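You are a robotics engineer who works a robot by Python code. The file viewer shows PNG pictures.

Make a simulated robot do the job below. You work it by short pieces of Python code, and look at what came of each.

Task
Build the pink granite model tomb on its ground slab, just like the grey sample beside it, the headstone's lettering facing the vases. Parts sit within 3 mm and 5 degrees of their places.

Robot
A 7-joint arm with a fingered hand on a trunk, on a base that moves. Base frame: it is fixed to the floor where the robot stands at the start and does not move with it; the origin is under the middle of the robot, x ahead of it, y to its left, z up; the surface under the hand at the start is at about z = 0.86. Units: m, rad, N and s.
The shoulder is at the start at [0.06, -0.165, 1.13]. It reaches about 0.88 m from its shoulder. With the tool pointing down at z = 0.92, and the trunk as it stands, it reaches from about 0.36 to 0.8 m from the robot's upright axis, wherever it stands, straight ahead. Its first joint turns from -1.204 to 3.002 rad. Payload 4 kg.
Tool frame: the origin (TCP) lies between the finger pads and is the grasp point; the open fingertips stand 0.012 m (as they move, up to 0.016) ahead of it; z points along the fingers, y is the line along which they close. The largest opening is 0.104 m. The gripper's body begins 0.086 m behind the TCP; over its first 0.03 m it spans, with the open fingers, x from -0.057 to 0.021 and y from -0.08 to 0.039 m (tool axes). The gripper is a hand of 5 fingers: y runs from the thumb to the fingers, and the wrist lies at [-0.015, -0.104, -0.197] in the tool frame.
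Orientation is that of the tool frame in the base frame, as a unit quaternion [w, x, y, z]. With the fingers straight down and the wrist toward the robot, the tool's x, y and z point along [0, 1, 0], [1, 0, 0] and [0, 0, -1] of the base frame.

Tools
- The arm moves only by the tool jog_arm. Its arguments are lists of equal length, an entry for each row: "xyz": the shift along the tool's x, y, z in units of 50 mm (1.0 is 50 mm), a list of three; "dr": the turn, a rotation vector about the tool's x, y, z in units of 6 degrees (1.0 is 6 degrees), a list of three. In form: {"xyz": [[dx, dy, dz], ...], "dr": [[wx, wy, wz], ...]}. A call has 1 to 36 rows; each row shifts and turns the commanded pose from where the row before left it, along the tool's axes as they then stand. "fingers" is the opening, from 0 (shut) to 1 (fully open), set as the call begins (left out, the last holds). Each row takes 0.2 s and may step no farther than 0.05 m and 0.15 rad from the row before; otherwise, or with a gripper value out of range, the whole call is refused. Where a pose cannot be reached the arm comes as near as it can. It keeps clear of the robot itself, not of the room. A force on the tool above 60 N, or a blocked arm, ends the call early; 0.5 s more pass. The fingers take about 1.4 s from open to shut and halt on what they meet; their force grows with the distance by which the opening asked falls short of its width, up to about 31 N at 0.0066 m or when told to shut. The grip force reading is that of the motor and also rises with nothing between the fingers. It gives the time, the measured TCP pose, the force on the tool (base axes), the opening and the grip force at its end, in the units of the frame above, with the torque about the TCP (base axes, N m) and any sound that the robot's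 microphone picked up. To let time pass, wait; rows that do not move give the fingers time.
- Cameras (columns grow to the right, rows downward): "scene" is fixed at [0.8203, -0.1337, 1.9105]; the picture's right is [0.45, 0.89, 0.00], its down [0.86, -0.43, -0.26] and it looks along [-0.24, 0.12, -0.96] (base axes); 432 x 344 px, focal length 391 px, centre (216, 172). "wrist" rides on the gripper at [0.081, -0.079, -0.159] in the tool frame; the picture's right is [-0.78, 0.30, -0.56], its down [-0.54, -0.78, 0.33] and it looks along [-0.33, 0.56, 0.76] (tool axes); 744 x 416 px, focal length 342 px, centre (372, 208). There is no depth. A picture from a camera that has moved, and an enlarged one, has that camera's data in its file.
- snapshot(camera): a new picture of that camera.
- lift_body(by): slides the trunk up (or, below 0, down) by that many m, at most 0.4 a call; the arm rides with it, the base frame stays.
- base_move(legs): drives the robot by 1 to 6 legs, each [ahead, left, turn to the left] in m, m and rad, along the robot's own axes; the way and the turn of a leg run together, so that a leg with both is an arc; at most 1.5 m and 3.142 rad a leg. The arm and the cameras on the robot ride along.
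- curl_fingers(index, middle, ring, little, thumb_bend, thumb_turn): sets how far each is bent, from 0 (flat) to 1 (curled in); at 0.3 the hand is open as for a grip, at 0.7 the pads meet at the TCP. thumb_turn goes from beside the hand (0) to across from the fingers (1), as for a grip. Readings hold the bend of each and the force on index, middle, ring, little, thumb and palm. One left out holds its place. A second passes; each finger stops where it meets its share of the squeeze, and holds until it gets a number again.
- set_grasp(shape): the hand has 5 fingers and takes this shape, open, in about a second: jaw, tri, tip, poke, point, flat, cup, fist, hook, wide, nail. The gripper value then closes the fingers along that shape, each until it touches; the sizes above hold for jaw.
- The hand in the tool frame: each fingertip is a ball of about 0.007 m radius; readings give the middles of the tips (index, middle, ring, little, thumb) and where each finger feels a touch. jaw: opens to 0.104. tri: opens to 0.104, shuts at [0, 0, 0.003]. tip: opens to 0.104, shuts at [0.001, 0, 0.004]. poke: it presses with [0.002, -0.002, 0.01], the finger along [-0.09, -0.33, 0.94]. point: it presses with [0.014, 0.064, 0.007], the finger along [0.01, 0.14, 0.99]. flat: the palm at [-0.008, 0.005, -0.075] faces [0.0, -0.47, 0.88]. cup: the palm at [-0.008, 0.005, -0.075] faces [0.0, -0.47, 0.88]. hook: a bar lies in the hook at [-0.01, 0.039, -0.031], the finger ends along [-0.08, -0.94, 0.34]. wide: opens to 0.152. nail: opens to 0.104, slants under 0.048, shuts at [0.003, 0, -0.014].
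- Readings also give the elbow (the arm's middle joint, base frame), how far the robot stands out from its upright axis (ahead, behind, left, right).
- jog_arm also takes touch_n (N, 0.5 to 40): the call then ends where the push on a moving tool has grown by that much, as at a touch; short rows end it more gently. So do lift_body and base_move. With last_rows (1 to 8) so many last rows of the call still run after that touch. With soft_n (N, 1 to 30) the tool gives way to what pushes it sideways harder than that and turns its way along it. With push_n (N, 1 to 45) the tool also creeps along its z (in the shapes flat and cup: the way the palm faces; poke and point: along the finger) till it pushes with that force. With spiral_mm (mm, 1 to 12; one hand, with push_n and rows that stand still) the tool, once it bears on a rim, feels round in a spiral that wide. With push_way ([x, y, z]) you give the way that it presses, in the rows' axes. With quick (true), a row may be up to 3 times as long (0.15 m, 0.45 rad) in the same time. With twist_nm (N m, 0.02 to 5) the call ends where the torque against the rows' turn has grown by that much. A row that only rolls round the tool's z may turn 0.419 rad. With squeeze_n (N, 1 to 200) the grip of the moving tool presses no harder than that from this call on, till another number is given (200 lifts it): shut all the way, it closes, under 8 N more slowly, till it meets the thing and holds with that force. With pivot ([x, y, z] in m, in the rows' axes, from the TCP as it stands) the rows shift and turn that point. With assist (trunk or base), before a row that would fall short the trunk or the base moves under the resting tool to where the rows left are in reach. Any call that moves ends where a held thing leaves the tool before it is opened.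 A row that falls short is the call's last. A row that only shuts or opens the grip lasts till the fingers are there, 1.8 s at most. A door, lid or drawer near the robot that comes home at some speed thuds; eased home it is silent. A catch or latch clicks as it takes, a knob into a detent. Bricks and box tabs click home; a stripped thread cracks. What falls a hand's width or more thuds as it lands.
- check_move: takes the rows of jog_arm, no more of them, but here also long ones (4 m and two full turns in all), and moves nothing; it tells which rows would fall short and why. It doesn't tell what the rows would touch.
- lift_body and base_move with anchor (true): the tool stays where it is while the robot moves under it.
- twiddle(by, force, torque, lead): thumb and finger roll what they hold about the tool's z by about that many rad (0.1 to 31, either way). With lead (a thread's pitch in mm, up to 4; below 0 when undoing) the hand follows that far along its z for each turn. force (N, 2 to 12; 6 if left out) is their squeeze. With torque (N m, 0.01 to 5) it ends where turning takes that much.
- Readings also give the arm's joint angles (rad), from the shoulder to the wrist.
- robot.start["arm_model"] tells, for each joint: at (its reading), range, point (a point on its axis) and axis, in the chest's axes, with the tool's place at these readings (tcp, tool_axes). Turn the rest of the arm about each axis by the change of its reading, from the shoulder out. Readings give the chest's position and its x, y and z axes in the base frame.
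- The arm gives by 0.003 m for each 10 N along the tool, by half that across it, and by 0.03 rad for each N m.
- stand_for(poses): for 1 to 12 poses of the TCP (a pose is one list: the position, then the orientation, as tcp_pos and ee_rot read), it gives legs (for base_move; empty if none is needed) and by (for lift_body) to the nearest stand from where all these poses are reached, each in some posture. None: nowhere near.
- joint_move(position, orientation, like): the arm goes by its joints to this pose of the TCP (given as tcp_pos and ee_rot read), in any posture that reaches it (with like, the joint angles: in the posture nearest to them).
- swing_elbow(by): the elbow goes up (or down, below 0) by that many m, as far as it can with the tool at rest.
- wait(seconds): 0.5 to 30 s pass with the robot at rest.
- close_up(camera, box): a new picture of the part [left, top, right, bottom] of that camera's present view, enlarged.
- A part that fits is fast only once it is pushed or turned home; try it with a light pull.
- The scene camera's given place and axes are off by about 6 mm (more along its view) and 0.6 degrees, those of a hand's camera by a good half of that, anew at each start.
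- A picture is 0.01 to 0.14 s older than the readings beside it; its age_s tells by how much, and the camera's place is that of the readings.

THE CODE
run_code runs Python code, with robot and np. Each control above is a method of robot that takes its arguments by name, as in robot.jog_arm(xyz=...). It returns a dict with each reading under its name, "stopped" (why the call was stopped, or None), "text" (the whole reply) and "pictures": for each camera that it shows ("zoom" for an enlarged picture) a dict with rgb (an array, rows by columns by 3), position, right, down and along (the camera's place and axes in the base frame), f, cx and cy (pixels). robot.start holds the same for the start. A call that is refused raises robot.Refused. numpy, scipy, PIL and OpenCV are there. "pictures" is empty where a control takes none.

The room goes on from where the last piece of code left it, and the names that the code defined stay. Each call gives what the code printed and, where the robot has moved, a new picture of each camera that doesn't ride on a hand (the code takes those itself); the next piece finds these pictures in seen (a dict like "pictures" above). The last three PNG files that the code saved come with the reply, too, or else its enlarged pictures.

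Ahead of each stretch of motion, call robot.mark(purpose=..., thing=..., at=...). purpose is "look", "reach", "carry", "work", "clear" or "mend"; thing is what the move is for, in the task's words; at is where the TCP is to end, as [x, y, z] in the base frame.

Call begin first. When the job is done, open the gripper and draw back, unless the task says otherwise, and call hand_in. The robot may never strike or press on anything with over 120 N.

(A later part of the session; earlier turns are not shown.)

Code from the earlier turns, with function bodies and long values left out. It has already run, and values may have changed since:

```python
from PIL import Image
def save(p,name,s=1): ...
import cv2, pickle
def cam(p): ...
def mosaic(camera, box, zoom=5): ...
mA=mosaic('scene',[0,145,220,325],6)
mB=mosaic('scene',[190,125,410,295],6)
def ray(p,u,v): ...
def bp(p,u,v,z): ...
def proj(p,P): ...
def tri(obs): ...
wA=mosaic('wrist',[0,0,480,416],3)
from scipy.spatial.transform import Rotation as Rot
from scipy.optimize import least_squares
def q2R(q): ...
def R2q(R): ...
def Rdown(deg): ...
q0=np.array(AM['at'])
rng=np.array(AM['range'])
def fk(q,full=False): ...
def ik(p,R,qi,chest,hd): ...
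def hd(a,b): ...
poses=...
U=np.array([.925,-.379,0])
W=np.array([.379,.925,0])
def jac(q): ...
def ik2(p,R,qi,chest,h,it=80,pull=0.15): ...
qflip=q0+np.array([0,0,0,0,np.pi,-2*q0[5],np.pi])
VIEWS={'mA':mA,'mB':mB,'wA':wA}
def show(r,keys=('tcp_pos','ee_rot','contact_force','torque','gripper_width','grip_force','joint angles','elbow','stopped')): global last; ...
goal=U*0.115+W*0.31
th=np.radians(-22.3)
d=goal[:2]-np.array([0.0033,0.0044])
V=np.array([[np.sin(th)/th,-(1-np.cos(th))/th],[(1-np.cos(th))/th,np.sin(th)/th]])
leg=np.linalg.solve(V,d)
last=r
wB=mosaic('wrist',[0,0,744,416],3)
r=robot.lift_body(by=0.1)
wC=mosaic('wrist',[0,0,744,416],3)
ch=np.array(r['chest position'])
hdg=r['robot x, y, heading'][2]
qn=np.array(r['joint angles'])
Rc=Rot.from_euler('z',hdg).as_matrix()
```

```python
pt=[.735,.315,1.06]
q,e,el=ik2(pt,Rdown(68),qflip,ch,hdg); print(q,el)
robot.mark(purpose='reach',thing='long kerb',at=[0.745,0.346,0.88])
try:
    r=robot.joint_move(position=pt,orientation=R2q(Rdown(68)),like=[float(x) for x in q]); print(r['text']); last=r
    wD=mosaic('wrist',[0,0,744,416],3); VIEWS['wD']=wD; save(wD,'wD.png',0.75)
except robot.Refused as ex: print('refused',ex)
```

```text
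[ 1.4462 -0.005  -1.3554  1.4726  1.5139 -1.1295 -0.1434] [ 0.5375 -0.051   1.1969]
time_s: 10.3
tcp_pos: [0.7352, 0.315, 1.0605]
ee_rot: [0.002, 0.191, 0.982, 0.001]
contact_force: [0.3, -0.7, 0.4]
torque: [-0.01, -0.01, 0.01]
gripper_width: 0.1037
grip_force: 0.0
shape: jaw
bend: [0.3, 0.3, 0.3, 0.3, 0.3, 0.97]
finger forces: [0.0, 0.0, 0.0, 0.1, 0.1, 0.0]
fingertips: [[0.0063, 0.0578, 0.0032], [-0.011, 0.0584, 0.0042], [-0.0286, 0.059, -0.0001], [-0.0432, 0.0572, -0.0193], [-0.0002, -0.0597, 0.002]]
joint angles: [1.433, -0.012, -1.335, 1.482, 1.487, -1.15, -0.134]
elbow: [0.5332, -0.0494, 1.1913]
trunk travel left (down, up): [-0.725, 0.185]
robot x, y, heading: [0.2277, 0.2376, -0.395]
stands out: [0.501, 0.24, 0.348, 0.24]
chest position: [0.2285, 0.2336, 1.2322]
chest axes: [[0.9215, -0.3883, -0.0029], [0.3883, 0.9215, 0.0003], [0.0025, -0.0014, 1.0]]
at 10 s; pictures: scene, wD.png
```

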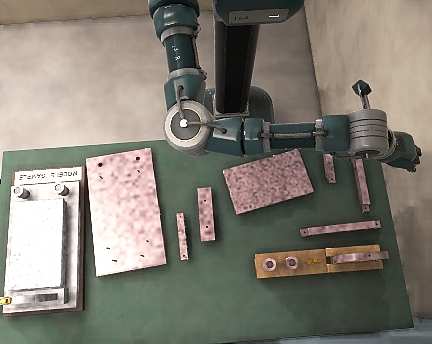

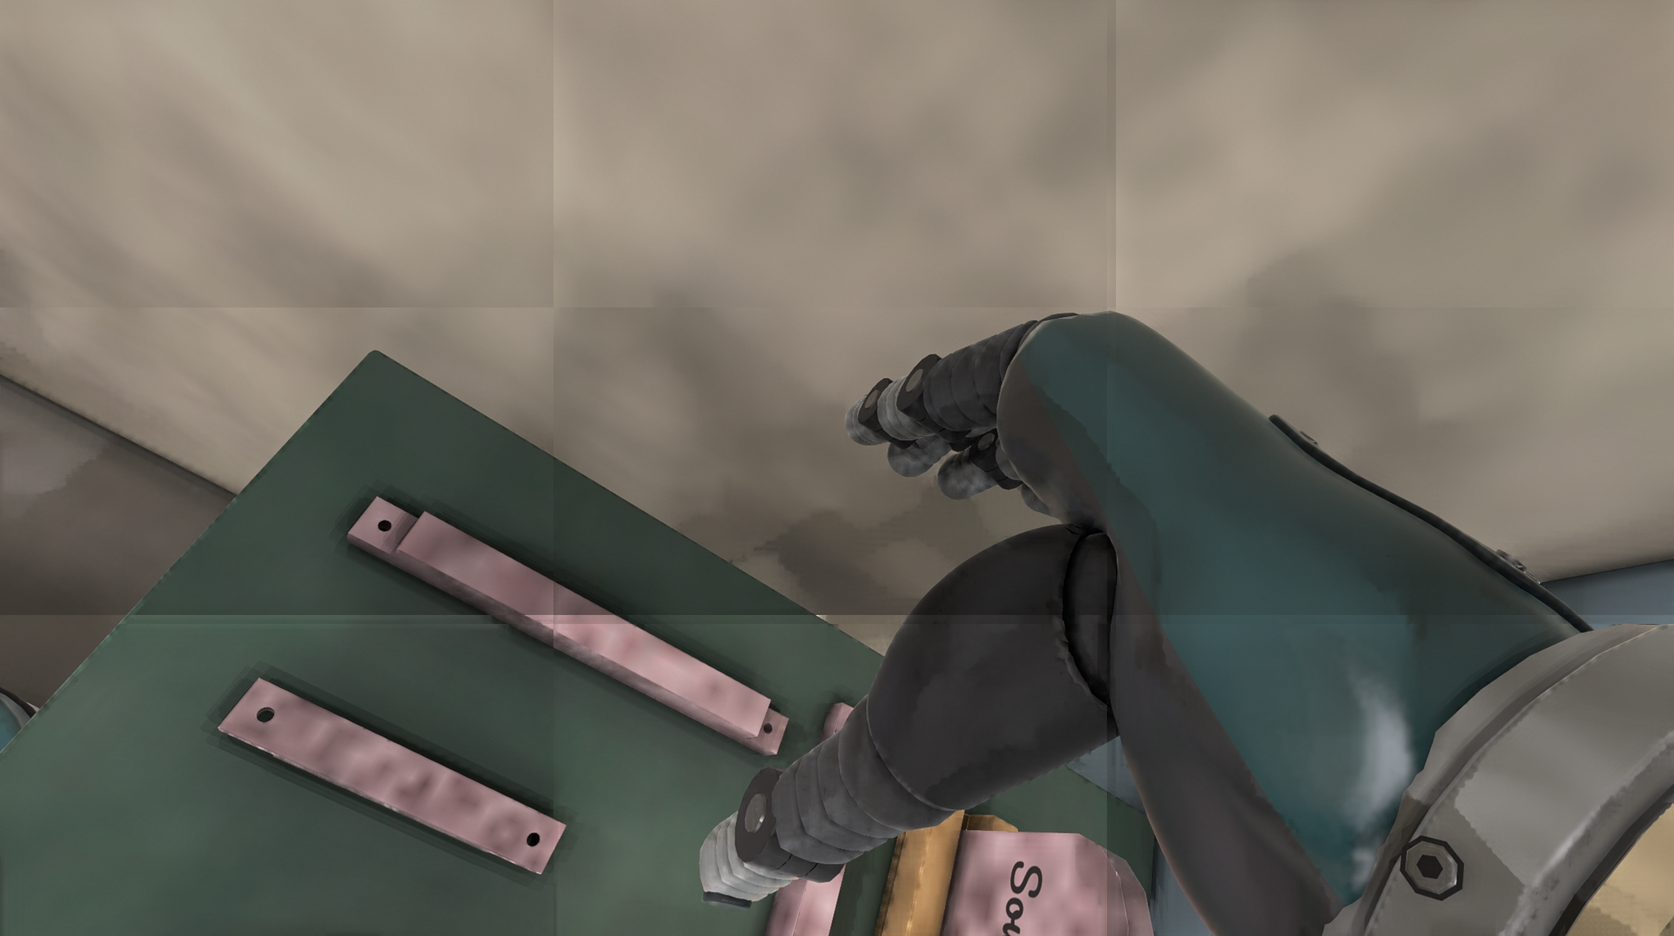

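```python
mC=mosaic('scene',[80,140,222,282],6); VIEWS['mC']=mC; save(mC,'mC.png',1.5)
```

```text
at 10 s; pictures: mC.png
```

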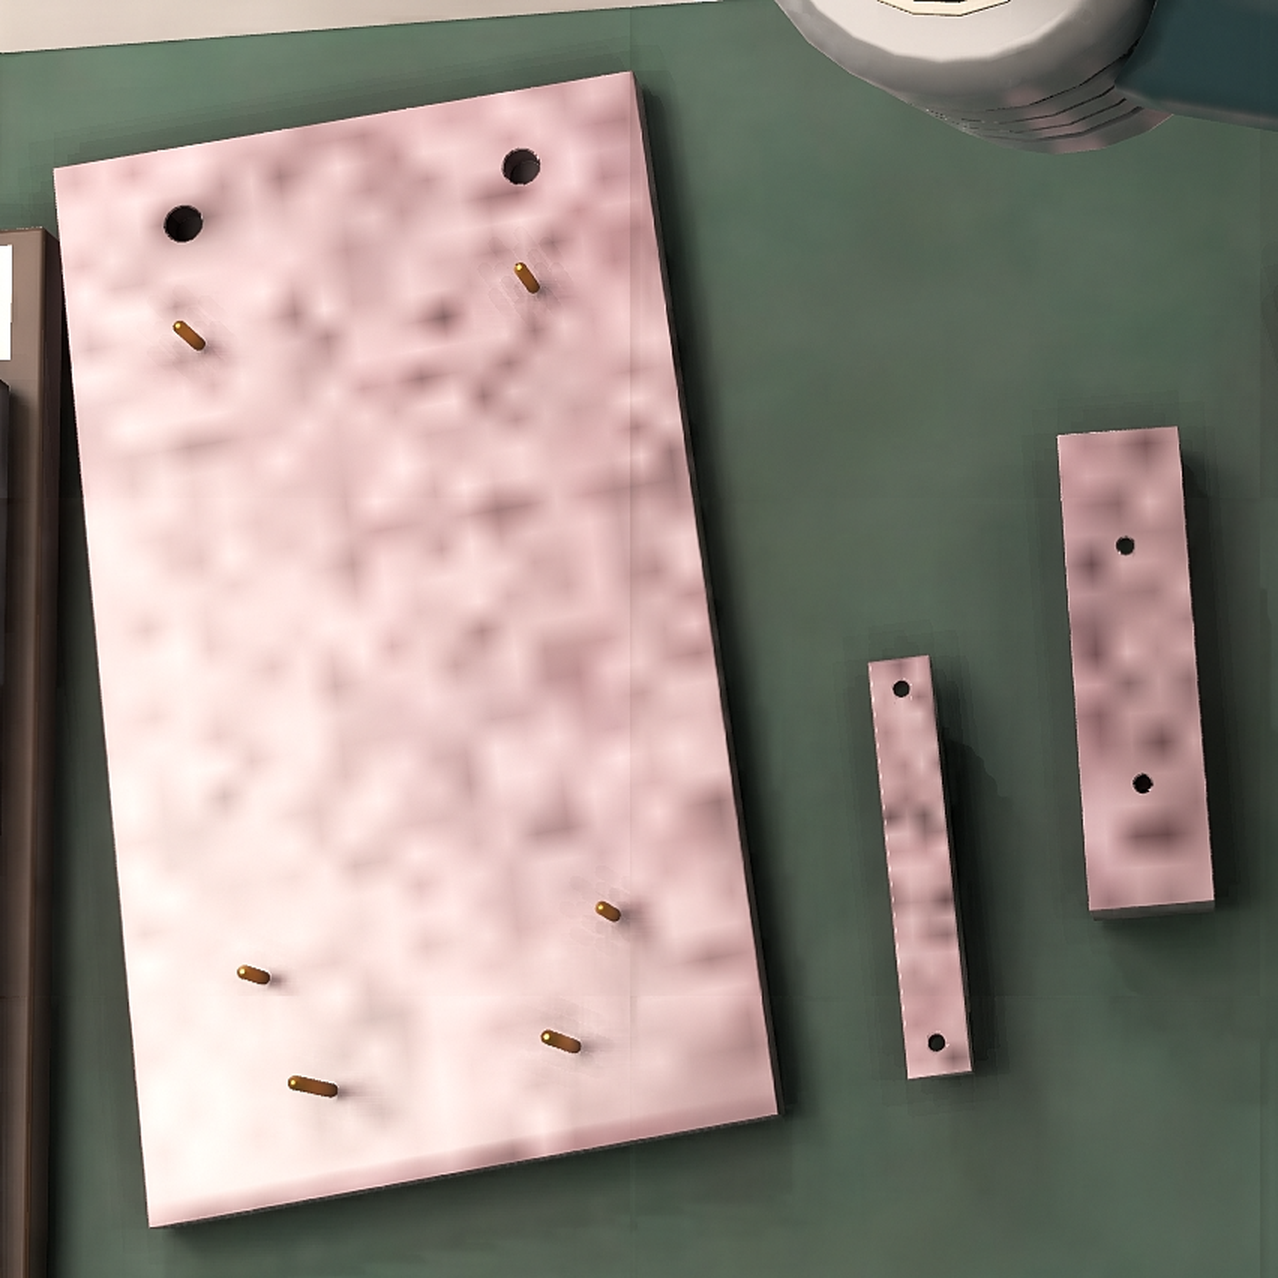

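```python
from scipy import ndimage as ndi
def hole(p,u,v,r,frac=0.68,S=4):
    im=p['rgb']; R=int(r*2.2+3); u0,v0=int(round(u))-R,int(round(v))-R
    M=np.array([[S,0,-u0*S+(S-1)/2],[0,S,-v0*S+(S-1)/2]],float)
    pa=cv2.warpAffine(im,M,((2*R+1)*S,(2*R+1)*S),flags=cv2.INTER_CUBIC,borderMode=cv2.BORDER_REPLICATE)
    g=ndi.gaussian_filter(pa[...,0].astype(float),S*0.5)
    c=np.array([(u-u0)*S+(S-1)/2,(v-v0)*S+(S-1)/2])
    for it in range(3):
        pts=[]
        for a in np.linspace(0,2*np.pi,48,endpoint=False):
            t=np.arange(0.35*r*S,1.55*r*S,0.5); d=np.array([np.cos(a),np.sin(a)])
            pr=ndi.map_coordinates(g,[c[1]+t*d[1],c[0]+t*d[0]],order=1,mode='nearest')
            k=np.argmax(np.gradient(pr)); pts.append(c+t[k]*d)
        pts=np.array(pts,np.float32); keep=np.ones(len(pts),bool)
        for j in range(3):
            el=cv2.fitEllipse(pts[keep]); a=np.radians(el[2]); Q=(pts-el[0])@np.array([[np.cos(a),-np.sin(a)],[np.sin(a),np.cos(a)]])
            e=np.abs(np.hypot(Q[:,0]/el[1][0]*2,Q[:,1]/el[1][1]*2)-1); keep=e<max(0.04,np.percentile(e,80))
        c=np.array(el[0])
    cv2.ellipse(pa,el,(0,255,0),1); cv2.drawMarker(pa,(int(round(c[0])),int(round(c[1]))),(0,255,0),cv2.MARKER_CROSS,6,1)
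    return u0+(c[0]-(S-1)/2)/S, v0+(c[1]-(S-1)/2)/S, np.array(el[1])/S, cv2.resize(pa,(160,160),interpolation=cv2.INTER_AREA)
def sheet(tiles,name,n=8):
    h,w=tiles[0][1].shape[:2]; rows=(len(tiles)+n-1)//n
    S=np.zeros((rows*h,min(n,len(tiles))*w,3),np.uint8)
    for i,(t,im) in enumerate(tiles):
        im=im.copy(); cv2.putText(im,t,(2,12),cv2.FONT_HERSHEY_SIMPLEX,0.42,(255,255,0),1); S[i//n*h:(i//n+1)*h,i%n*w:(i%n+1)*w]=im
    Image.fromarray(S).save(name)
OBS={}  # (view,name)->(u,v,sigma px) in index coordinates
def addholes(view,lst,s=1,tiles=None):
    for n,u,v,r in lst:
        a,b,ax,t=hole(VIEWS[view],u/s,v/s,r/s); OBS[(view,n)]=(a,b,0.5 if r/s<14 else 0.8)
        if tiles is not None: tiles.append((view+' '+n,t))
        print(view,n,round(a,1),round(b,1),ax.round(1))
T=[]
addholes('mB',[('pl_h1',90,453,6),('pl_h2',101,611,6),('lkA_h1',688,643,5.5),('lkA_h2',1121,595,5.5),('lkB_h1',981,93,5.5),('lkB_h2',1055,498,5.5),('sk2_h1',824,111,5.5),('sk2_h2',851,325,5.5),('hs_h',1077,783,6.5),('v1',479,837,22),('v2',614,826,22)],1,T)
addholes('mC',[('vh1',183,223,19),('vh2',521,166,19),('sk1_h1',901,688,8.5),('sk1_h2',936,1042,8.5),('pl_h1',1125,545,9),('pl_h2',1142,783,9)],1.5,T)
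addholes('wA',[('pl_h1',591,811,9),('pl_h2',765,688,7.5),('sk1_h2',990,720,5.5),('sk1_h1',809,900,7),('lkA_h1',374,114,7),('v1',765,210,21),('v2',674,92,22)],1,T)
addholes('wB',[('pl_h2',487,823,7.5),('sk1_h2',684,725,5.5),('v1',294,385,25),('v2',136,297,28)],.75,T)
addholes('wC',[('pl_h2',444,821,6),('sk1_h2',615,740,4.5),('v1',289,472,20),('v2',165,408,22)],.75,T)
addholes('wD',[('lkB_h1',384,525,6.5),('lkB_h2',767,728,5),('sk2_h1',265,714,8),('sk2_h2',533,839,7)],.75,T)
sheet(T,'sh.png')
```

```text
mB pl_h1 89.7 453.5 [11.8 12.2]
mB pl_h2 101.1 612.2 [11.7 12.4]
mB lkA_h1 688.7 643.2 [10.6 11.7]
mB lkA_h2 1120.7 595.2 [10.4 11.7]
mB lkB_h1 980.4 93.3 [ 9.4 10.5]
mB lkB_h2 1054.6 497.9 [10.3 11.5]
mB sk2_h1 824.2 111.3 [ 9.7 10.7]
mB sk2_h2 851.2 325.3 [ 9.9 11. ]
mB hs_h 1077.0 783.2 [12.2 13.6]
mB v1 479.2 836.4 [43.  45.2]
mB v2 613.8 825.9 [42.9 45.4]
mC vh1 121.7 148.7 [24.  26.3]
mC vh2 346.9 110.5 [23.8 25.6]
mC sk1_h1 600.4 458.9 [10.8 11.3]
mC sk1_h2 623.9 694.7 [11.2 11.8]
mC pl_h1 749.6 363.7 [11.4 12.4]
mC pl_h2 761.1 522.0 [12.1 13.1]
wA pl_h1 590.4 811.4 [16.  18.9]
wA pl_h2 764.4 687.8 [12.6 13.9]
wA sk1_h2 989.5 720.5 [ 9.6 11.2]
wA sk1_h1 809.2 899.4 [13.3 13.8]
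wA lkA_h1 374.0 113.3 [ 9.8 16.5]
wA v1 765.7 210.5 [33.1 50.8]
wA v2 673.8 91.6 [32.5 53.8]
wB pl_h2 649.6 1098.1 [17.4 21.9]
wB sk1_h2 912.6 967.5 [11.8 13.6]
wB v1 392.5 512.6 [56.9 76.3]
wB v2 181.5 395.6 [59.  90.1]
wC pl_h2 592.5 1095.2 [14.  18.2]
wC sk1_h2 819.7 986.8 [10.2 11.4]
wC v1 385.7 629.9 [46.9 60.7]
wC v2 220.0 544.6 [48.2 68.7]
wD lkB_h1 512.5 700.6 [14.9 17.9]
wD lkB_h2 1021.5 970.3 [14.  16.2]
wD sk2_h1 353.5 952.4 [19.  24.5]
wD sk2_h2 710.4 1118.9 [16.1 19.4]
at 10 s; pictures: sh.png
```

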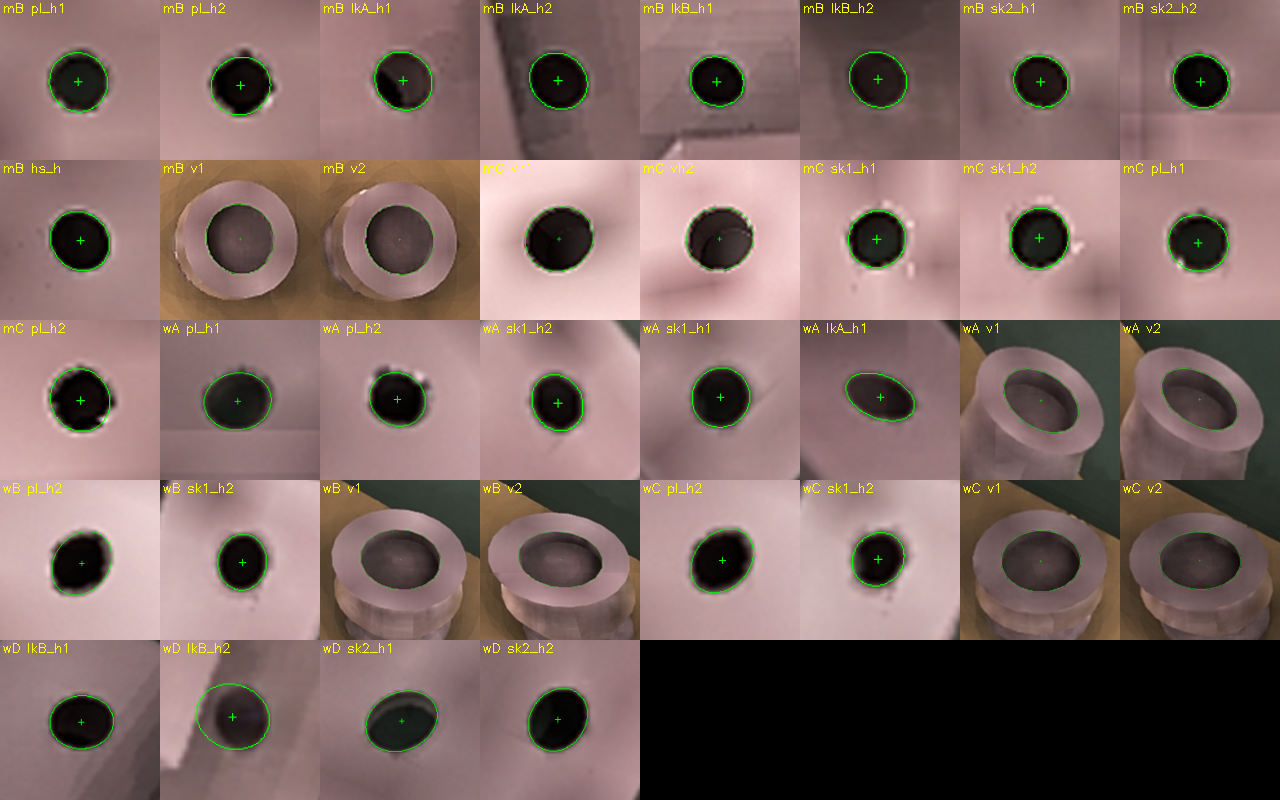

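```python
OBS[('wD','lkB_h2')]=(1023.3,970.6,0.8)
def crop(p,u,v,R,S):
    u0,v0=int(round(u))-R,int(round(v))-R
    M=np.array([[S,0,-u0*S+(S-1)/2],[0,S,-v0*S+(S-1)/2]],float)
    return cv2.warpAffine(p['rgb'],M,((2*R+1)*S,(2*R+1)*S),flags=cv2.INTER_CUBIC,borderMode=cv2.BORDER_REPLICATE),u0,v0
def pin(p,u,v,R,S=4,thr=0.42):
    pa,u0,v0=crop(p,u,v,R,S); f=pa.astype(float)
    sat=(f[...,0]-f[...,2])/(f[...,0]+8)
    m=ndi.binary_fill_holes(ndi.binary_closing(ndi.gaussian_filter(sat,1.5)>thr,iterations=4))
    lab,n=ndi.label(m); c0=(2*R+1)*S/2
    best=max(range(1,n+1),key=lambda i:(lab==i).sum()/(1+np.hypot(*(np.array(ndi.center_of_mass(lab==i))-c0))/20)**2)
    m=lab==best; ys,xs=np.nonzero(m); P=np.c_[xs,ys].astype(float); c=P.mean(0)
    X=bp(p,u,v,0.88); d=proj(p,X+[0,0,0.005])-proj(p,X); d/=np.linalg.norm(d); nrm=np.array([-d[1],d[0]])
    t=(P-c)@d; s=(P-c)@nrm; w=np.percentile(s,99.5)-np.percentile(s,0.5); r=w/2
    cs=abs(ray(p,u,v)[1][2]); s0=(np.percentile(s,99.5)+np.percentile(s,0.5))/2
    tip=c+s0*nrm+d*(np.percentile(t,99.9)-r); base=c+s0*nrm+d*(np.percentile(t,0.1)+r*cs)
    cv2.circle(pa,tuple(np.round(tip).astype(int)),int(r),(0,255,0),1); cv2.circle(pa,tuple(np.round(base).astype(int)),int(r),(0,255,255),1)
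    o=lambda a:(u0+(a[0]-(S-1)/2)/S,v0+(a[1]-(S-1)/2)/S)
    return o(tip),o(base),w/S,cv2.resize(pa,(240,240),interpolation=cv2.INTER_AREA)
def addpins(view,lst,s=1,tiles=None):
    for n,u,v,R,use in lst:
        tp,bs,w,t=pin(VIEWS[view],u/s,v/s,int(R/s))
        if 't' in use: OBS[(view,n+'t')]=(*tp,0.7)
        if 'b' in use: OBS[(view,n+'b')]=(*bs,1.0)
        if tiles is not None: tiles.append((view+' '+n,t))
        print(view,n,np.round(tp,1),np.round(bs,1),round(w,1))
T=[]
addpins('mC',[('pNR',189,336,36,'tb'),('pNL',527,278,36,'tb'),('pFR',253,975,36,'tb'),('pFL',608,911,36,'tb'),('pPR',313,1086,40,'tb'),('pPL',561,1041,36,'tb')],1.5,T)
addpins('wA',[('pFL',1066,966,30,'tb'),('pFR',1233,1137,30,'tb'),('pPL',1140,923,30,'b')],1,T)
addpins('wB',[('pPR',965,857,38,'tb'),('pFL',811,891,30,'t')],.75,T)
addpins('wC',[('pFR',859,915,24,'tb')],.75,T)
sheet(T,'sh.png',6)
def cornersheet(lst,name='sh2.png',R=16,S=7):
    T=[]
    for view,n,u,v in lst:
        pa,u0,v0=crop(VIEWS[view],u,v,R,S); c=(int(round((u-u0)*S+(S-1)/2)),int(round((v-v0)*S+(S-1)/2)))
        cv2.drawMarker(pa,c,(0,255,0),cv2.MARKER_CROSS,9,1); T.append((f'{view} {n} {u:.0f},{v:.0f}',pa))
    sheet(T,name,6)
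CL=[('mC','sNR',54/1.5,169/1.5),('mC','sNL',632/1.5,71/1.5),('mC','sFR',149/1.5,1227/1.5),('mC','sFL',777/1.5,1113/1.5),('wA','sFL',1072,791),('wA','sFR',1331,1064),('wB','sFL',767/.75,736/.75),('wB','sFR',1013/.75,827/.75),('wC','sFL',688/.75,748/.75),
('mB','rk1',389,776),('mB','rk2',402,918),('wA','rk1',722,360),('wA','rk2',832,314),('wB','rk2',404/.75,415/.75),('wC','rk2',379/.75,485/.75)]
cornersheet(CL)
```

```text
mC pNR [119.4 217.7] [132.  228.9] 8.3
mC pNL [346.4 178.8] [355.  190.8] 8.2
mC pFR [162.4 647.8] [175.  651.4] 8.6
mC pFL [401.2 605.1] [408.8 609.3] 8.5
mC pPR [196.4 721.7] [219.9 726. ] 9.1
mC pPL [364.9 691.2] [382.1 696.7] 9.0
wA pFL [1077.   964.2] [1052.1  967.8] 9.6
wA pFR [1246.6 1137.4] [1216.9 1135.1] 9.9
wA pPL [1156.4  920.8] [1122.6  927.2] 9.3
wB pPR [1318.2 1145.4] [1253.4 1140.2] 9.5
wB pFL [1092.9 1189.3] [1066.3 1184.8] 10.8
wC pFR [1155.4 1222.6] [1134.  1218.5] 8.5
at 10 s; pictures: sh.png, sh2.png
```

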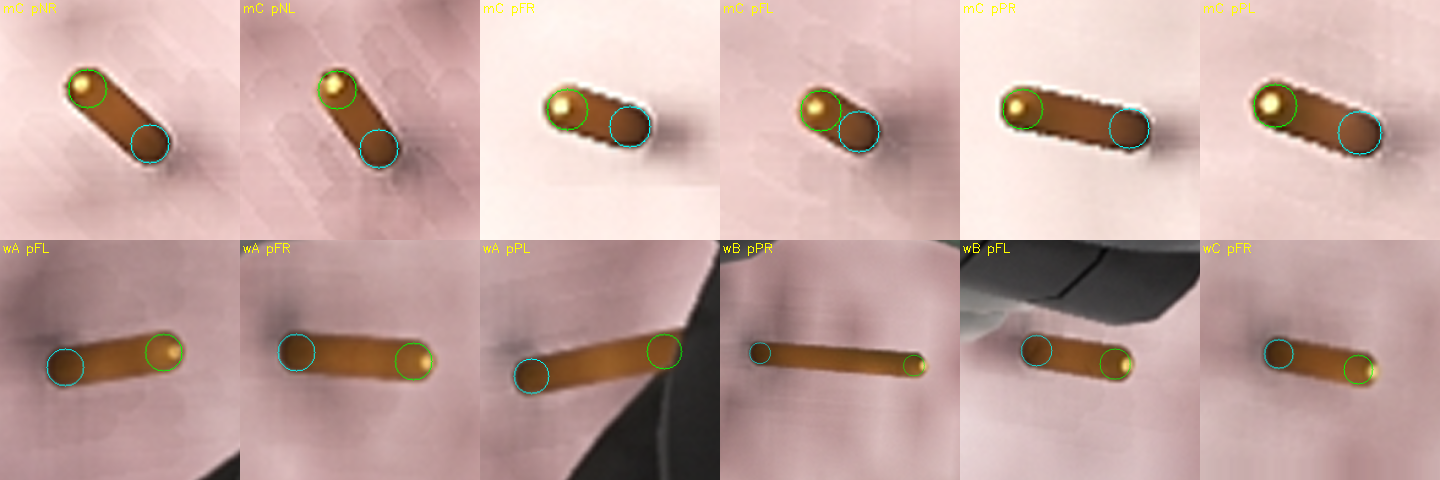

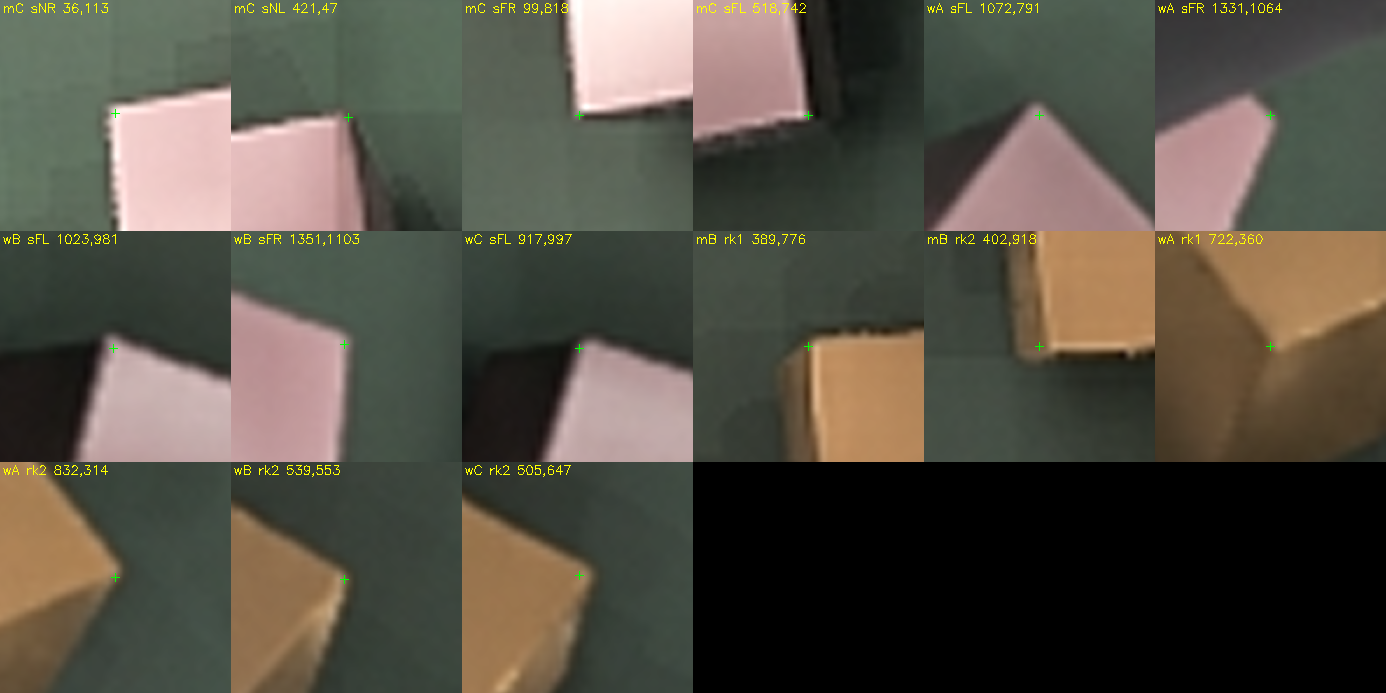

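```python
for k,(u,v) in {('mC','sNR'):(35,111.7),('mC','sNL'):(421.2,47),('mC','sFR'):(99,818),('mC','sFL'):(518.1,741.8),('wA','sFL'):(1071.6,789),('wA','sFR'):(1332,1064.3),('wB','sFL'):(1021.9,979.2),('wB','sFR'):(1351.5,1101.3),('wC','sFL'):(918,995.5)}.items(): OBS[k]=(u,v,1.0)
def corr(p,x,xv=None):
    R=np.stack([p['right'],p['down'],p['along']],1); uu,_,vt=np.linalg.svd(R); R=uu@vt
    pos=np.array(p['position'])+R@x[:3]; R2=R@Rot.from_rotvec(x[3:6]).as_matrix()
    if xv is not None:
        # pose noise about a point near the TCP
        Q=Rot.from_rotvec(xv[3:6]).as_matrix(); c=pos+R@np.array([0.002,0.034,0.192]); pos=c+Q@(pos-c)+xv[:3]; R2=Q@R2
    return dict(p,position=pos,right=R2[:,0],down=R2[:,1],along=R2[:,2],cx=p['cx']-0.5,cy=p['cy']-0.5)
ZG=[['vh1','vh2','sNR','sNL','sFR','sFL','pNRb','pNLb','pFRb','pFLb','pPRb','pPLb'],['pNRt','pNLt','pFRt','pFLt'],['pPRt','pPLt'],['lkA_h1','lkA_h2','lkB_h1','lkB_h2'],['sk1_h1','sk1_h2','sk2_h1','sk2_h2'],['pl_h1','pl_h2'],['v1','v2']]
DG=[[('pNRb','pFRb'),('pNLb','pFLb'),('lkA_h1','lkA_h2'),('lkB_h1','lkB_h2')],[('pNRb','pNLb'),('pFRb','pFLb'),('sk1_h1','sk1_h2'),('sk2_h1','sk2_h2')],[('pPRb','pPLb'),('pl_h1','pl_h2')],[('pNRb','pFLb'),('pNLb','pFRb')],[('sNR','sFL'),('sNL','sFR')]]
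PTS={}; XS=np.zeros(6); XW=np.zeros(6); XV={}; ZFIX={'hs_h':(0.99,0.03)}
SP,SR=0.0003,0.001
def BA(verbose=True,SP=0.0003,SR=0.001,extra=None):
    global XS,XW
    names=sorted({n for _,n in OBS}); wv=sorted({v for v,_ in OBS if v[0]=='w'})
    for n in names:
        if n not in PTS:
            v=[v for v,m in OBS if m==n][0]; PTS[n]=bp(VIEWS[v],*OBS[(v,n)][:2],0.88)
    x0=np.r_[XS,XW,np.concatenate([XV.get(v,np.zeros(6)) for v in wv]),np.concatenate([PTS[n] for n in names])]
    byv={}
    for (v,n),o in OBS.items(): byv.setdefault(v,[]).append((n,o))
    def unpack(x):
        xv={v:x[12+6*i:18+6*i] for i,v in enumerate(wv)}; o=12+6*len(wv)
        return x[:6],x[6:12],xv,{n:x[o+3*i:o+3*i+3] for i,n in enumerate(names)}
    def f(x,rep=False):
        xs,xw,xv,P=unpack(x); res=[xs[:3]/0.006,xs[3:]/0.008,xw[:3]/0.003,xw[3:]/0.005]
        for v in wv:
            k=3 if v=='wA' else 1
            res+= [xv[v][:3]/SP/k,xv[v][3:]/SR/k]
        for v,l in byv.items():
            c=corr(VIEWS[v],xw,xv[v]) if v[0]=='w' else corr(VIEWS[v],xs)
            O=np.array([o for n,o in l]); e=proj(c,np.array([P[n] for n,o in l]))-O[:,:2]
            res.append((e/O[:,2:3]).ravel())
            if rep: print(v,'rms px',np.sqrt((e**2).mean()).round(2),[(n,ee.round(1).tolist()) for (n,o),ee in zip(l,e) if np.abs(ee).max()>2*o[2]],(xv[v]*1000).round(2) if v[0]=='w' else '')
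        for g in ZG:
            z=np.array([P[n][2] for n in g if n in P]); res.append((z-z.mean())/0.0001)
        for g in DG:
            d=np.array([np.linalg.norm(P[a][:2]-P[b][:2]) for a,b in g if a in P and b in P]); res.append((d-d.mean())/0.0001)
        for n in names:
            if n[0]=='p' and n[-1]=='t' and n[:-1]+'b' in P: res.append((P[n][:2]-P[n[:-1]+'b'][:2])/0.00005)
            z0,sz=ZFIX.get(n,(0.88,0.2)); res.append([(P[n][2]-z0)/sz])
        if extra: res.append(extra(P))
        return np.concatenate(res)
    s=least_squares(f,x0,x_scale=0.001,loss='soft_l1',f_scale=2)
    XS,XW,xv,P=unpack(s.x); XV.update(xv); PTS.update(P)
    cov=np.linalg.inv(s.jac.T@s.jac); sd=np.sqrt(np.diag(cov)); _,_,_,SD=unpack(sd)
    if verbose:
        f(s.x,True); print('cost',s.cost,'XS',(XS*1000).round(1),'XW',(XW*1000).round(1),'sd',(sd[6:12]*1000).round(1))
        for n in names:
            if verbose is True or n in verbose: print(n,PTS[n],(SD[n]*1000).round(1))
BA()
def CV(v):
    if isinstance(v,str):
        return corr(VIEWS[v],XW,XV.get(v)) if v[0]=='w' else corr(VIEWS[v],XS)
for g in DG: print([hd(PTS[a],PTS[b]) for a,b in g])
```

```text
mB rms px 0.08 [] 
mC rms px 0.18 [] 
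wA rms px 0.21 [] [-0.15  0.02  0.56  1.93 -1.79  1.15]
wB rms px 0.2 [] [ 0.04 -0.06 -0.1  -0.34  0.03  0.54]
wC rms px 0.3 [] [-0.03  0.05  0.    0.3   0.15 -0.84]
wD rms px 0.08 [] [ 0.01  0.01  0.04  0.01 -0.05  0.21]
cost 6.213724423446911 XS [-1.2 -0.4  1.7  7.4 -6.2  1.7] XW [ 1.5  0.3  0.5  2.8 -0.  -0.4] sd [1.7 1.3 2.2 2.7 2.2 2.6]
hs_h [0.9214 0.2024 0.99  ] [ 3.6 11.1 30. ]
lkA_h1 [0.8073 0.126  0.8723] [1.1 1.  3.2]
lkA_h2 [0.8742 0.3068 0.8723] [1.5 1.4 3.2]
lkB_h1 [0.6458 0.3769 0.8723] [1.1 1.1 3.2]
lkB_h2 [0.8244 0.3042 0.8723] [1.3 1.2 3.2]
pFLb [ 0.6456 -0.2534  0.877 ] [1.2 1.2 3.2]
pFLt [ 0.6456 -0.2534  0.8959] [1.2 1.2 3.2]
pFRb [ 0.6166 -0.3516  0.877 ] [1.5 1.5 3.2]
pFRt [ 0.6166 -0.3516  0.8959] [1.5 1.5 3.2]
pNLb [ 0.4606 -0.1988  0.877 ] [1.  1.  3.2]
pNLt [ 0.4606 -0.1988  0.8959] [1.  1.  3.2]
pNRb [ 0.4316 -0.2971  0.877 ] [1.3 1.3 3.2]
pNRt [ 0.4316 -0.2971  0.8959] [1.3 1.3 3.2]
pPLb [ 0.6747 -0.2788  0.877 ] [1.3 1.4 3.2]
pPLt [ 0.6747 -0.2788  0.9161] [1.3 1.4 3.2]
pPRb [ 0.6547 -0.3463  0.877 ] [1.5 1.5 3.2]
pPRt [ 0.6547 -0.3463  0.9161] [1.5 1.5 3.2]
pl_h1 [ 0.6167 -0.0733  0.8898] [0.7 0.7 3.2]
pl_h2 [ 0.6819 -0.0997  0.8898] [0.9 0.9 3.2]
sFL [ 0.7181 -0.234   0.877 ] [1.3 1.3 3.2]
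sFR [ 0.6671 -0.407   0.877 ] [1.7 1.8 3.2]
sNL [ 0.4107 -0.1433  0.877 ] [1.  1.  3.2]
sNR [ 0.3596 -0.3161  0.877 ] [1.5 1.5 3.2]
sk1_h1 [ 0.6245 -0.1505  0.8844] [0.9 0.9 3.2]
sk1_h2 [ 0.7212 -0.1846  0.8844] [1.2 1.2 3.2]
sk2_h1 [0.623  0.3019 0.8844] [0.8 0.9 3.2]
sk2_h2 [0.7165 0.2599 0.8844] [0.9 0.9 3.2]
v1 [ 0.8379 -0.003   0.9245] [1.2 1.1 3.2]
v2 [0.8588 0.0482 0.9245] [1.2 1.1 3.2]
vh1 [ 0.3941 -0.2868  0.877 ] [1.3 1.3 3.2]
vh2 [ 0.4238 -0.1867  0.877 ] [1.  1.  3.2]
[(np.float64(-16.445436300265023), np.float64(0.19284281719646781)), (np.float64(-16.44386547238867), np.float64(0.19283519698615478)), (np.float64(69.70638661978688), np.float64(0.1928468805588857)), (np.float64(-22.148182303095986), np.float64(0.19282806967141178))]
[(np.float64(73.5564596607375), np.float64(0.10247045046996094)), (np.float64(73.5607201816008), np.float64(0.10247573779803139)), (np.float64(-19.457535428065434), np.float64(0.10247447668571526)), (np.float64(-24.1851128368913), np.float64(0.10245666389471586))]
[(np.float64(73.50293999676637), np.float64(0.07039232528517078)), (np.float64(-22.053470795514233), np.float64(0.07039147127551193))]
[(np.float64(11.541879257294863), np.float64(0.21836982885765027)), (np.float64(-44.429753788983746), np.float64(0.2183800658402425))]
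[(np.float64(12.892412670921294), np.float64(0.36779950843568376)), (np.float64(-45.800716731879504), np.float64(0.36779215293124273))]
at 10 s; pictures: none, as the robot has not moved
```

```python
def pose(r=None):
    r=r or last; return np.array(r['tcp_pos'],float),q2R(r['ee_rot'])
p,R=pose(); c=CV('wD'); im=wD['rgb'].copy()
for t in last['fingertips']:
    X=p+R@np.array(t); uv=proj(c,X); rr=0.007*c['f']/((X-c['position'])@c['along'])
    cv2.circle(im,tuple(np.round(uv).astype(int)),int(rr),(0,255,0),1)
Image.fromarray(im[480:1248,860:1500]).resize((960,1152)).save('t.png')
# mount in tool frame as given
g=wD; Rg=np.stack([g['right'],g['down'],g['along']],1)
print(R.T@(g['position']-p)); print(R.T@Rg)
cB=CV('mB'); cC=CV('mC')
for n,(c,l,z) in dict(plinth=(cC,np.array([(1058,435),(1177,427),(1213,900),(1089,910)])/1.5,.8898),sk1=(cC,np.array([(868.5,662),(928.5,656),(970,1071),(907,1078)])/1.5,.8844),cover=(cB,[(200,272),(284,534),(742,400),(649,144)],.882)).items():
    Q=np.array([bp(c,u,v,z) for u,v in l]); print(n,Q.mean(0),[np.round(hd(Q[i],Q[(i+1)%4]),4).tolist() for i in range(4)])
```

```text
[ 0.0817 -0.0777 -0.1589]
[[-0.778  -0.5329 -0.3327]
 [ 0.2967 -0.7785  0.5531]
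 [-0.5538  0.3316  0.7638]]
plinth [ 0.6495 -0.0863  0.8898] [[67.3384, 0.0355], [-22.0859, 0.1399], [-111.9968, 0.0357], [157.8391, 0.1403]]
sk1 [ 0.673  -0.1676  0.8844] [[69.1841, 0.0177], [-19.5761, 0.1202], [-110.3366, 0.018], [160.2715, 0.1204]]
cover [0.6431 0.1047 0.882 ] [[-9.6754, 0.1258], [79.7917, 0.2146], [169.4432, 0.1261], [-100.128, 0.2166]]
at 10 s; pictures: t.png
```

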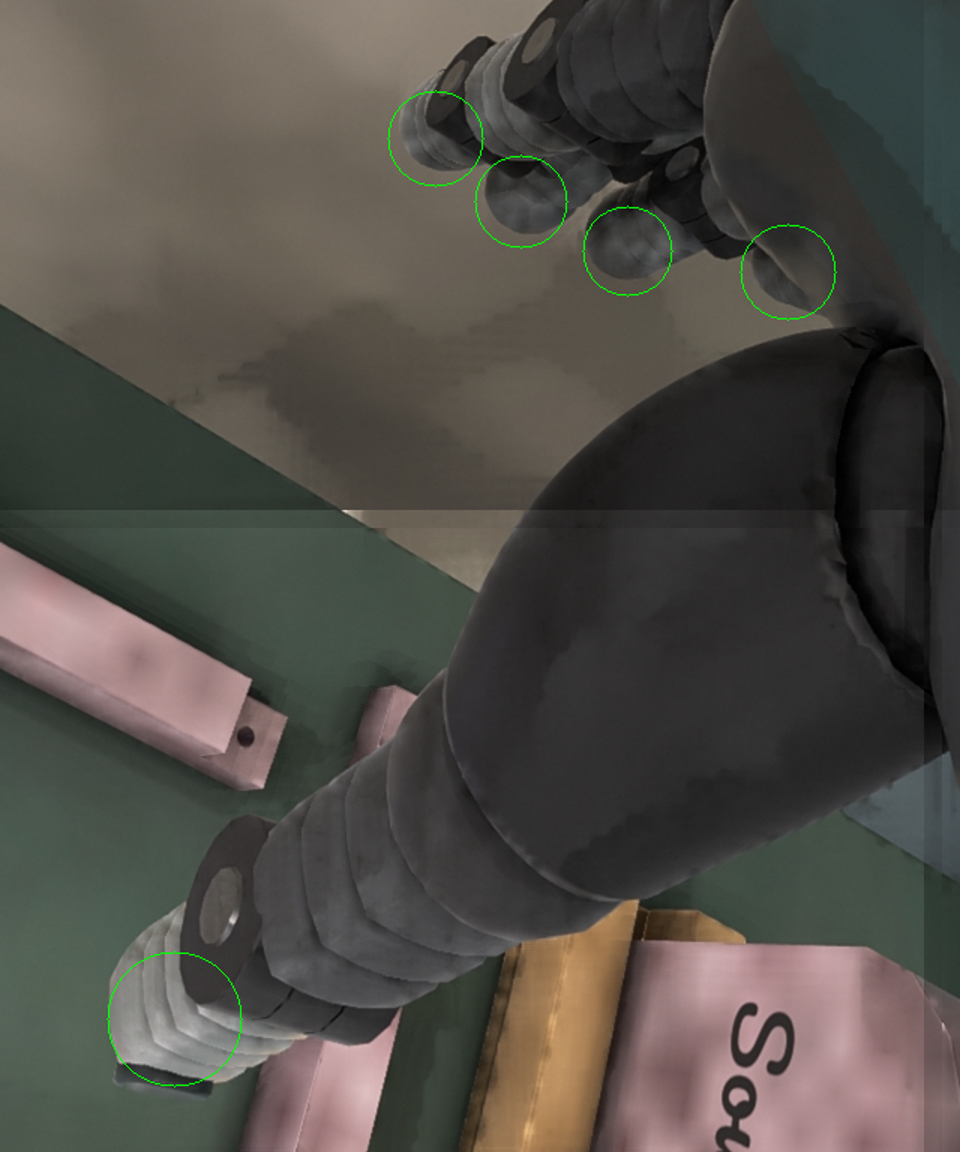

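```python
from scipy.spatial.transform import Slerp
CMD=[np.array([.735,.315,1.06]),Rdown(68)]
def rv(R): return Rot.from_matrix(R).as_rotvec()
def Rv(v): return Rot.from_rotvec(v).as_matrix()
def plan(pts,R0,R1,rad=0.06,rot=(0,1),vmax=0.045,wmax=0.12,acc=0.014,vend=0.004):
    pts=[np.array(p,float) for p in pts]; D=[pts[0]]
    for i in range(1,len(pts)-1):
        a,b,c=pts[i-1],pts[i],pts[i+1]; la,lc=np.linalg.norm(a-b),np.linalg.norm(c-b)
        r_=rad[i-1] if np.ndim(rad) else rad
        ra=min(r_,la*(0.95 if i==1 else 0.5)); rc=min(r_,lc*(0.95 if i==len(pts)-2 else 0.5))
        A=b+(a-b)/la*ra; Cc=b+(c-b)/lc*rc
        D+=list(np.linspace(D[-1],A,30)[1:]); D+=[(1-t)**2*A+2*t*(1-t)*b+t*t*Cc for t in np.linspace(0,1,40)[1:]]
    D+=list(np.linspace(D[-1],pts[-1],60)[1:]); D=np.array(D)
    s=np.r_[0,np.cumsum(np.linalg.norm(np.diff(D,axis=0),axis=1))]; L=s[-1]
    w=rv(R0.T@R1); ang=np.linalg.norm(w)
    g=np.linspace(0,1,400); P=np.stack([np.interp(g*L,s,D[:,k]) for k in range(3)],1) if L>1e-9 else np.tile(D[0],(400,1))
    x=np.clip((g-rot[0])/(rot[1]-rot[0]),0,1); fr=0.5*x+0.5*(x*x*(3-2*x))
    ds=np.maximum(L/399+1e-12,np.diff(fr)*ang*vmax/wmax); S=np.r_[0,np.cumsum(ds)]
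    v=np.minimum(vmax,np.sqrt(vend**2+2*acc*np.minimum(S,S[-1]-S)))
    t=np.r_[0,np.cumsum(ds/((v[1:]+v[:-1])/2))]; n=max(1,int(np.ceil(t[-1]-0.05)))
    gi=np.interp(np.linspace(0,t[-1],n+1)[1:],t,g)
    return [(np.array([np.interp(a,g,P[:,k]) for k in range(3)]),R0@Rv(w*np.interp(a,g,fr))) for a in gi]
def torows(seq,p,R):
    xyz=[];dr=[]
    for p2,R2 in seq:
        xyz.append([float(a) for a in R.T@(p2-p)/0.05]); dr.append([float(a) for a in rv(R.T@R2)/np.radians(6)]); p,R=p2,R2
    return xyz,dr
def run(seq,check=True,**kw):
    xyz,dr=torows(seq,*CMD)
    if check:
        c=robot.check_move(xyz=xyz,dr=dr)['text']
        if 'short' in c and 'no row' not in c.lower() and 'none' not in c.lower(): print('CHECK:',c); return None
    r=robot.jog_arm(xyz=xyz,dr=dr,**kw); CMD[0],CMD[1]=seq[-1]
    show(r); p,R=pose(r); print('rows',len(seq),'err mm',((p-CMD[0])*1000).round(1),'mrad',(rv(R@CMD[1].T)*1000).round(1))
    if r['stopped']: CMD[0],CMD[1]=p,R
    return r
def go(via,R1=None,rad=0.06,rot=(0,1),vmax=0.045,wmax=0.12,acc=0.014,hold=0,**kw):
    seq=plan([CMD[0]]+list(via),CMD[1],CMD[1] if R1 is None else R1,rad,rot,vmax,wmax,acc)
    return run(seq+[seq[-1]]*hold,**kw)
def grip(w,n=1,**kw):
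    r=robot.jog_arm(xyz=[[0,0,0]]*n,dr=[[0,0,0]]*n,fingers=float(w),**kw); show(r,('tcp_pos','ee_rot','contact_force','gripper_width','grip_force','finger forces','fingertips','stopped')); return r
cen=(PTS['lkB_h1']+PTS['lkB_h2'])/2; Rg=Rdown(hd(PTS['lkB_h1'],PTS['lkB_h2'])[0]+90)
tgt=cen+0.004*Rg[:,0]; tgt[2]=0.879
seq=plan([CMD[0],tgt+[0,0,0.08],tgt],CMD[1],Rg)
xyz,dr=torows(seq,*CMD); print(len(seq),robot.check_move(xyz=xyz,dr=dr))
robot.mark(purpose='reach',thing='long kerb',at=tgt.tolist())
r=run(seq,check=False,fingers=0.45); print(r['fingertips'])
wE=mosaic('wrist',[0,0,744,416],3); VIEWS['wE']=wE; save(wE,'wE.png',0.75)
```

```text
7 {'stopped': None, 'text': 'every row is in reach\nfingertips at the last pose, as now bent (base frame): [[0.748, 0.398, 0.876], [0.764, 0.393, 0.875], [0.78, 0.386, 0.879], [0.793, 0.379, 0.898], [0.709, 0.287, 0.877]]', 'every row is in reach': '', 'fingertips at the last pose, as now bent (base frame)': [[0.748, 0.398, 0.876], [0.764, 0.393, 0.875], [0.78, 0.386, 0.879], [0.793, 0.379, 0.898], [0.709, 0.287, 0.877]], 'pictures': {}}
tcp_pos [0.7312, 0.3417, 0.8792]; ee_rot [0.001, 0.191, 0.982, 0.0]; contact_force [-1.0, -0.3, 0.8]; torque [0.0, 0.02, 0.01]; gripper_width 0.048; grip_force 0.0; joint angles [1.176, -0.068, -1.557, 1.346, 1.3, -0.888, -0.211]; elbow [0.5212, -0.0226, 1.0964]; stopped None; 
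rows 7 err mm [-0.2 -0.4  0.2] mrad [-0.4 -2.   2.4]
[[0.006, 0.0299, 0.0041], [-0.0109, 0.0299, 0.0039], [-0.0265, 0.0315, 0.0002], [-0.0421, 0.0328, -0.012], [0.0002, -0.0328, 0.0026]]
at 12 s; pictures: scene, wE.png
```

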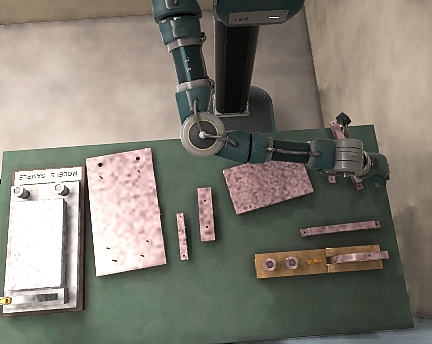

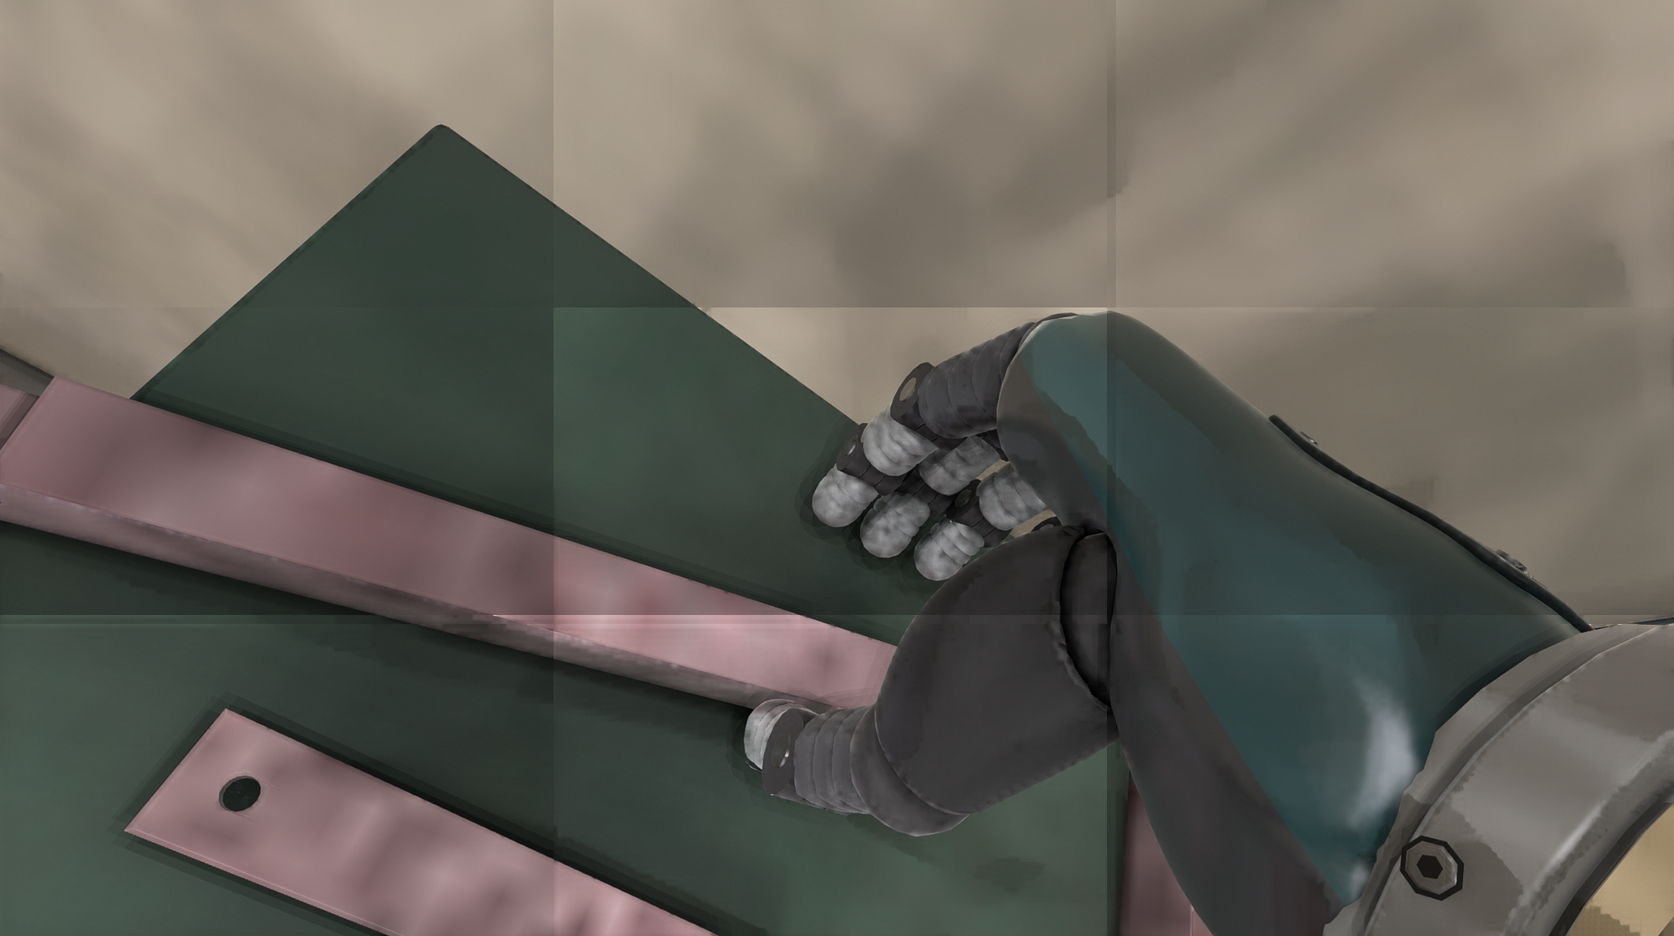

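```python
mD=mosaic('scene',[300,100,420,240],6); 
c=corr(mD,XS); im=mD['rgb'].copy()
for n in ['lkB_h1','lkB_h2','sk2_h1','sk2_h2','lkA_h1','lkA_h2']:
    cv2.drawMarker(im,tuple(np.round(proj(c,PTS[n])).astype(int)),(0,255,0),cv2.MARKER_CROSS,12,1)
Image.fromarray(im).resize((1080,1260)).save('t.png')
s=robot.snapshot(camera='wrist')['pictures']['wrist']; c=corr(s,XW); im=np.array(s['rgb']).copy()
for n in ['lkB_h1','lkB_h2','sk2_h1','sk2_h2']:
    cv2.drawMarker(im,tuple(np.round(proj(c,PTS[n])).astype(int)),(0,255,0),cv2.MARKER_CROSS,12,1)
Image.fromarray(im).save('t2.png')
print(r['text'])
```

```text
time_s: 12.2
tcp_pos: [0.7312, 0.3417, 0.8792]
ee_rot: [0.001, 0.191, 0.982, 0.0]
contact_force: [-1.0, -0.3, 0.8]
torque: [0.0, 0.02, 0.01]
gripper_width: 0.048
grip_force: 0.0
shape: jaw
bend: [0.52, 0.52, 0.52, 0.52, 0.51, 1.0]
finger forces: [0.0, 0.0, 0.1, 0.1, 0.4, 0.0]
fingertips: [[0.006, 0.0299, 0.0041], [-0.0109, 0.0299, 0.0039], [-0.0265, 0.0315, 0.0002], [-0.0421, 0.0328, -0.012], [0.0002, -0.0328, 0.0026]]
touch: [-, -, -, -, [0.0016, -0.0263, 0.0039]]
joint angles: [1.176, -0.068, -1.557, 1.346, 1.3, -0.888, -0.211]
elbow: [0.5212, -0.0226, 1.0964]
joints allow a turn about the tool's z of: [1.745, -0.873]
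trunk travel left (down, up): [-0.725, 0.185]
robot x, y, heading: [0.2277, 0.2376, -0.397]
stands out: [0.487, 0.24, 0.36, 0.24]
chest position: [0.2272, 0.2345, 1.2285]
chest axes: [[0.9215, -0.3884, -0.0027], [0.3884, 0.9215, 0.0003], [0.0024, -0.0014, 1.0]]
at 12 s; pictures: t.png, t2.png
```

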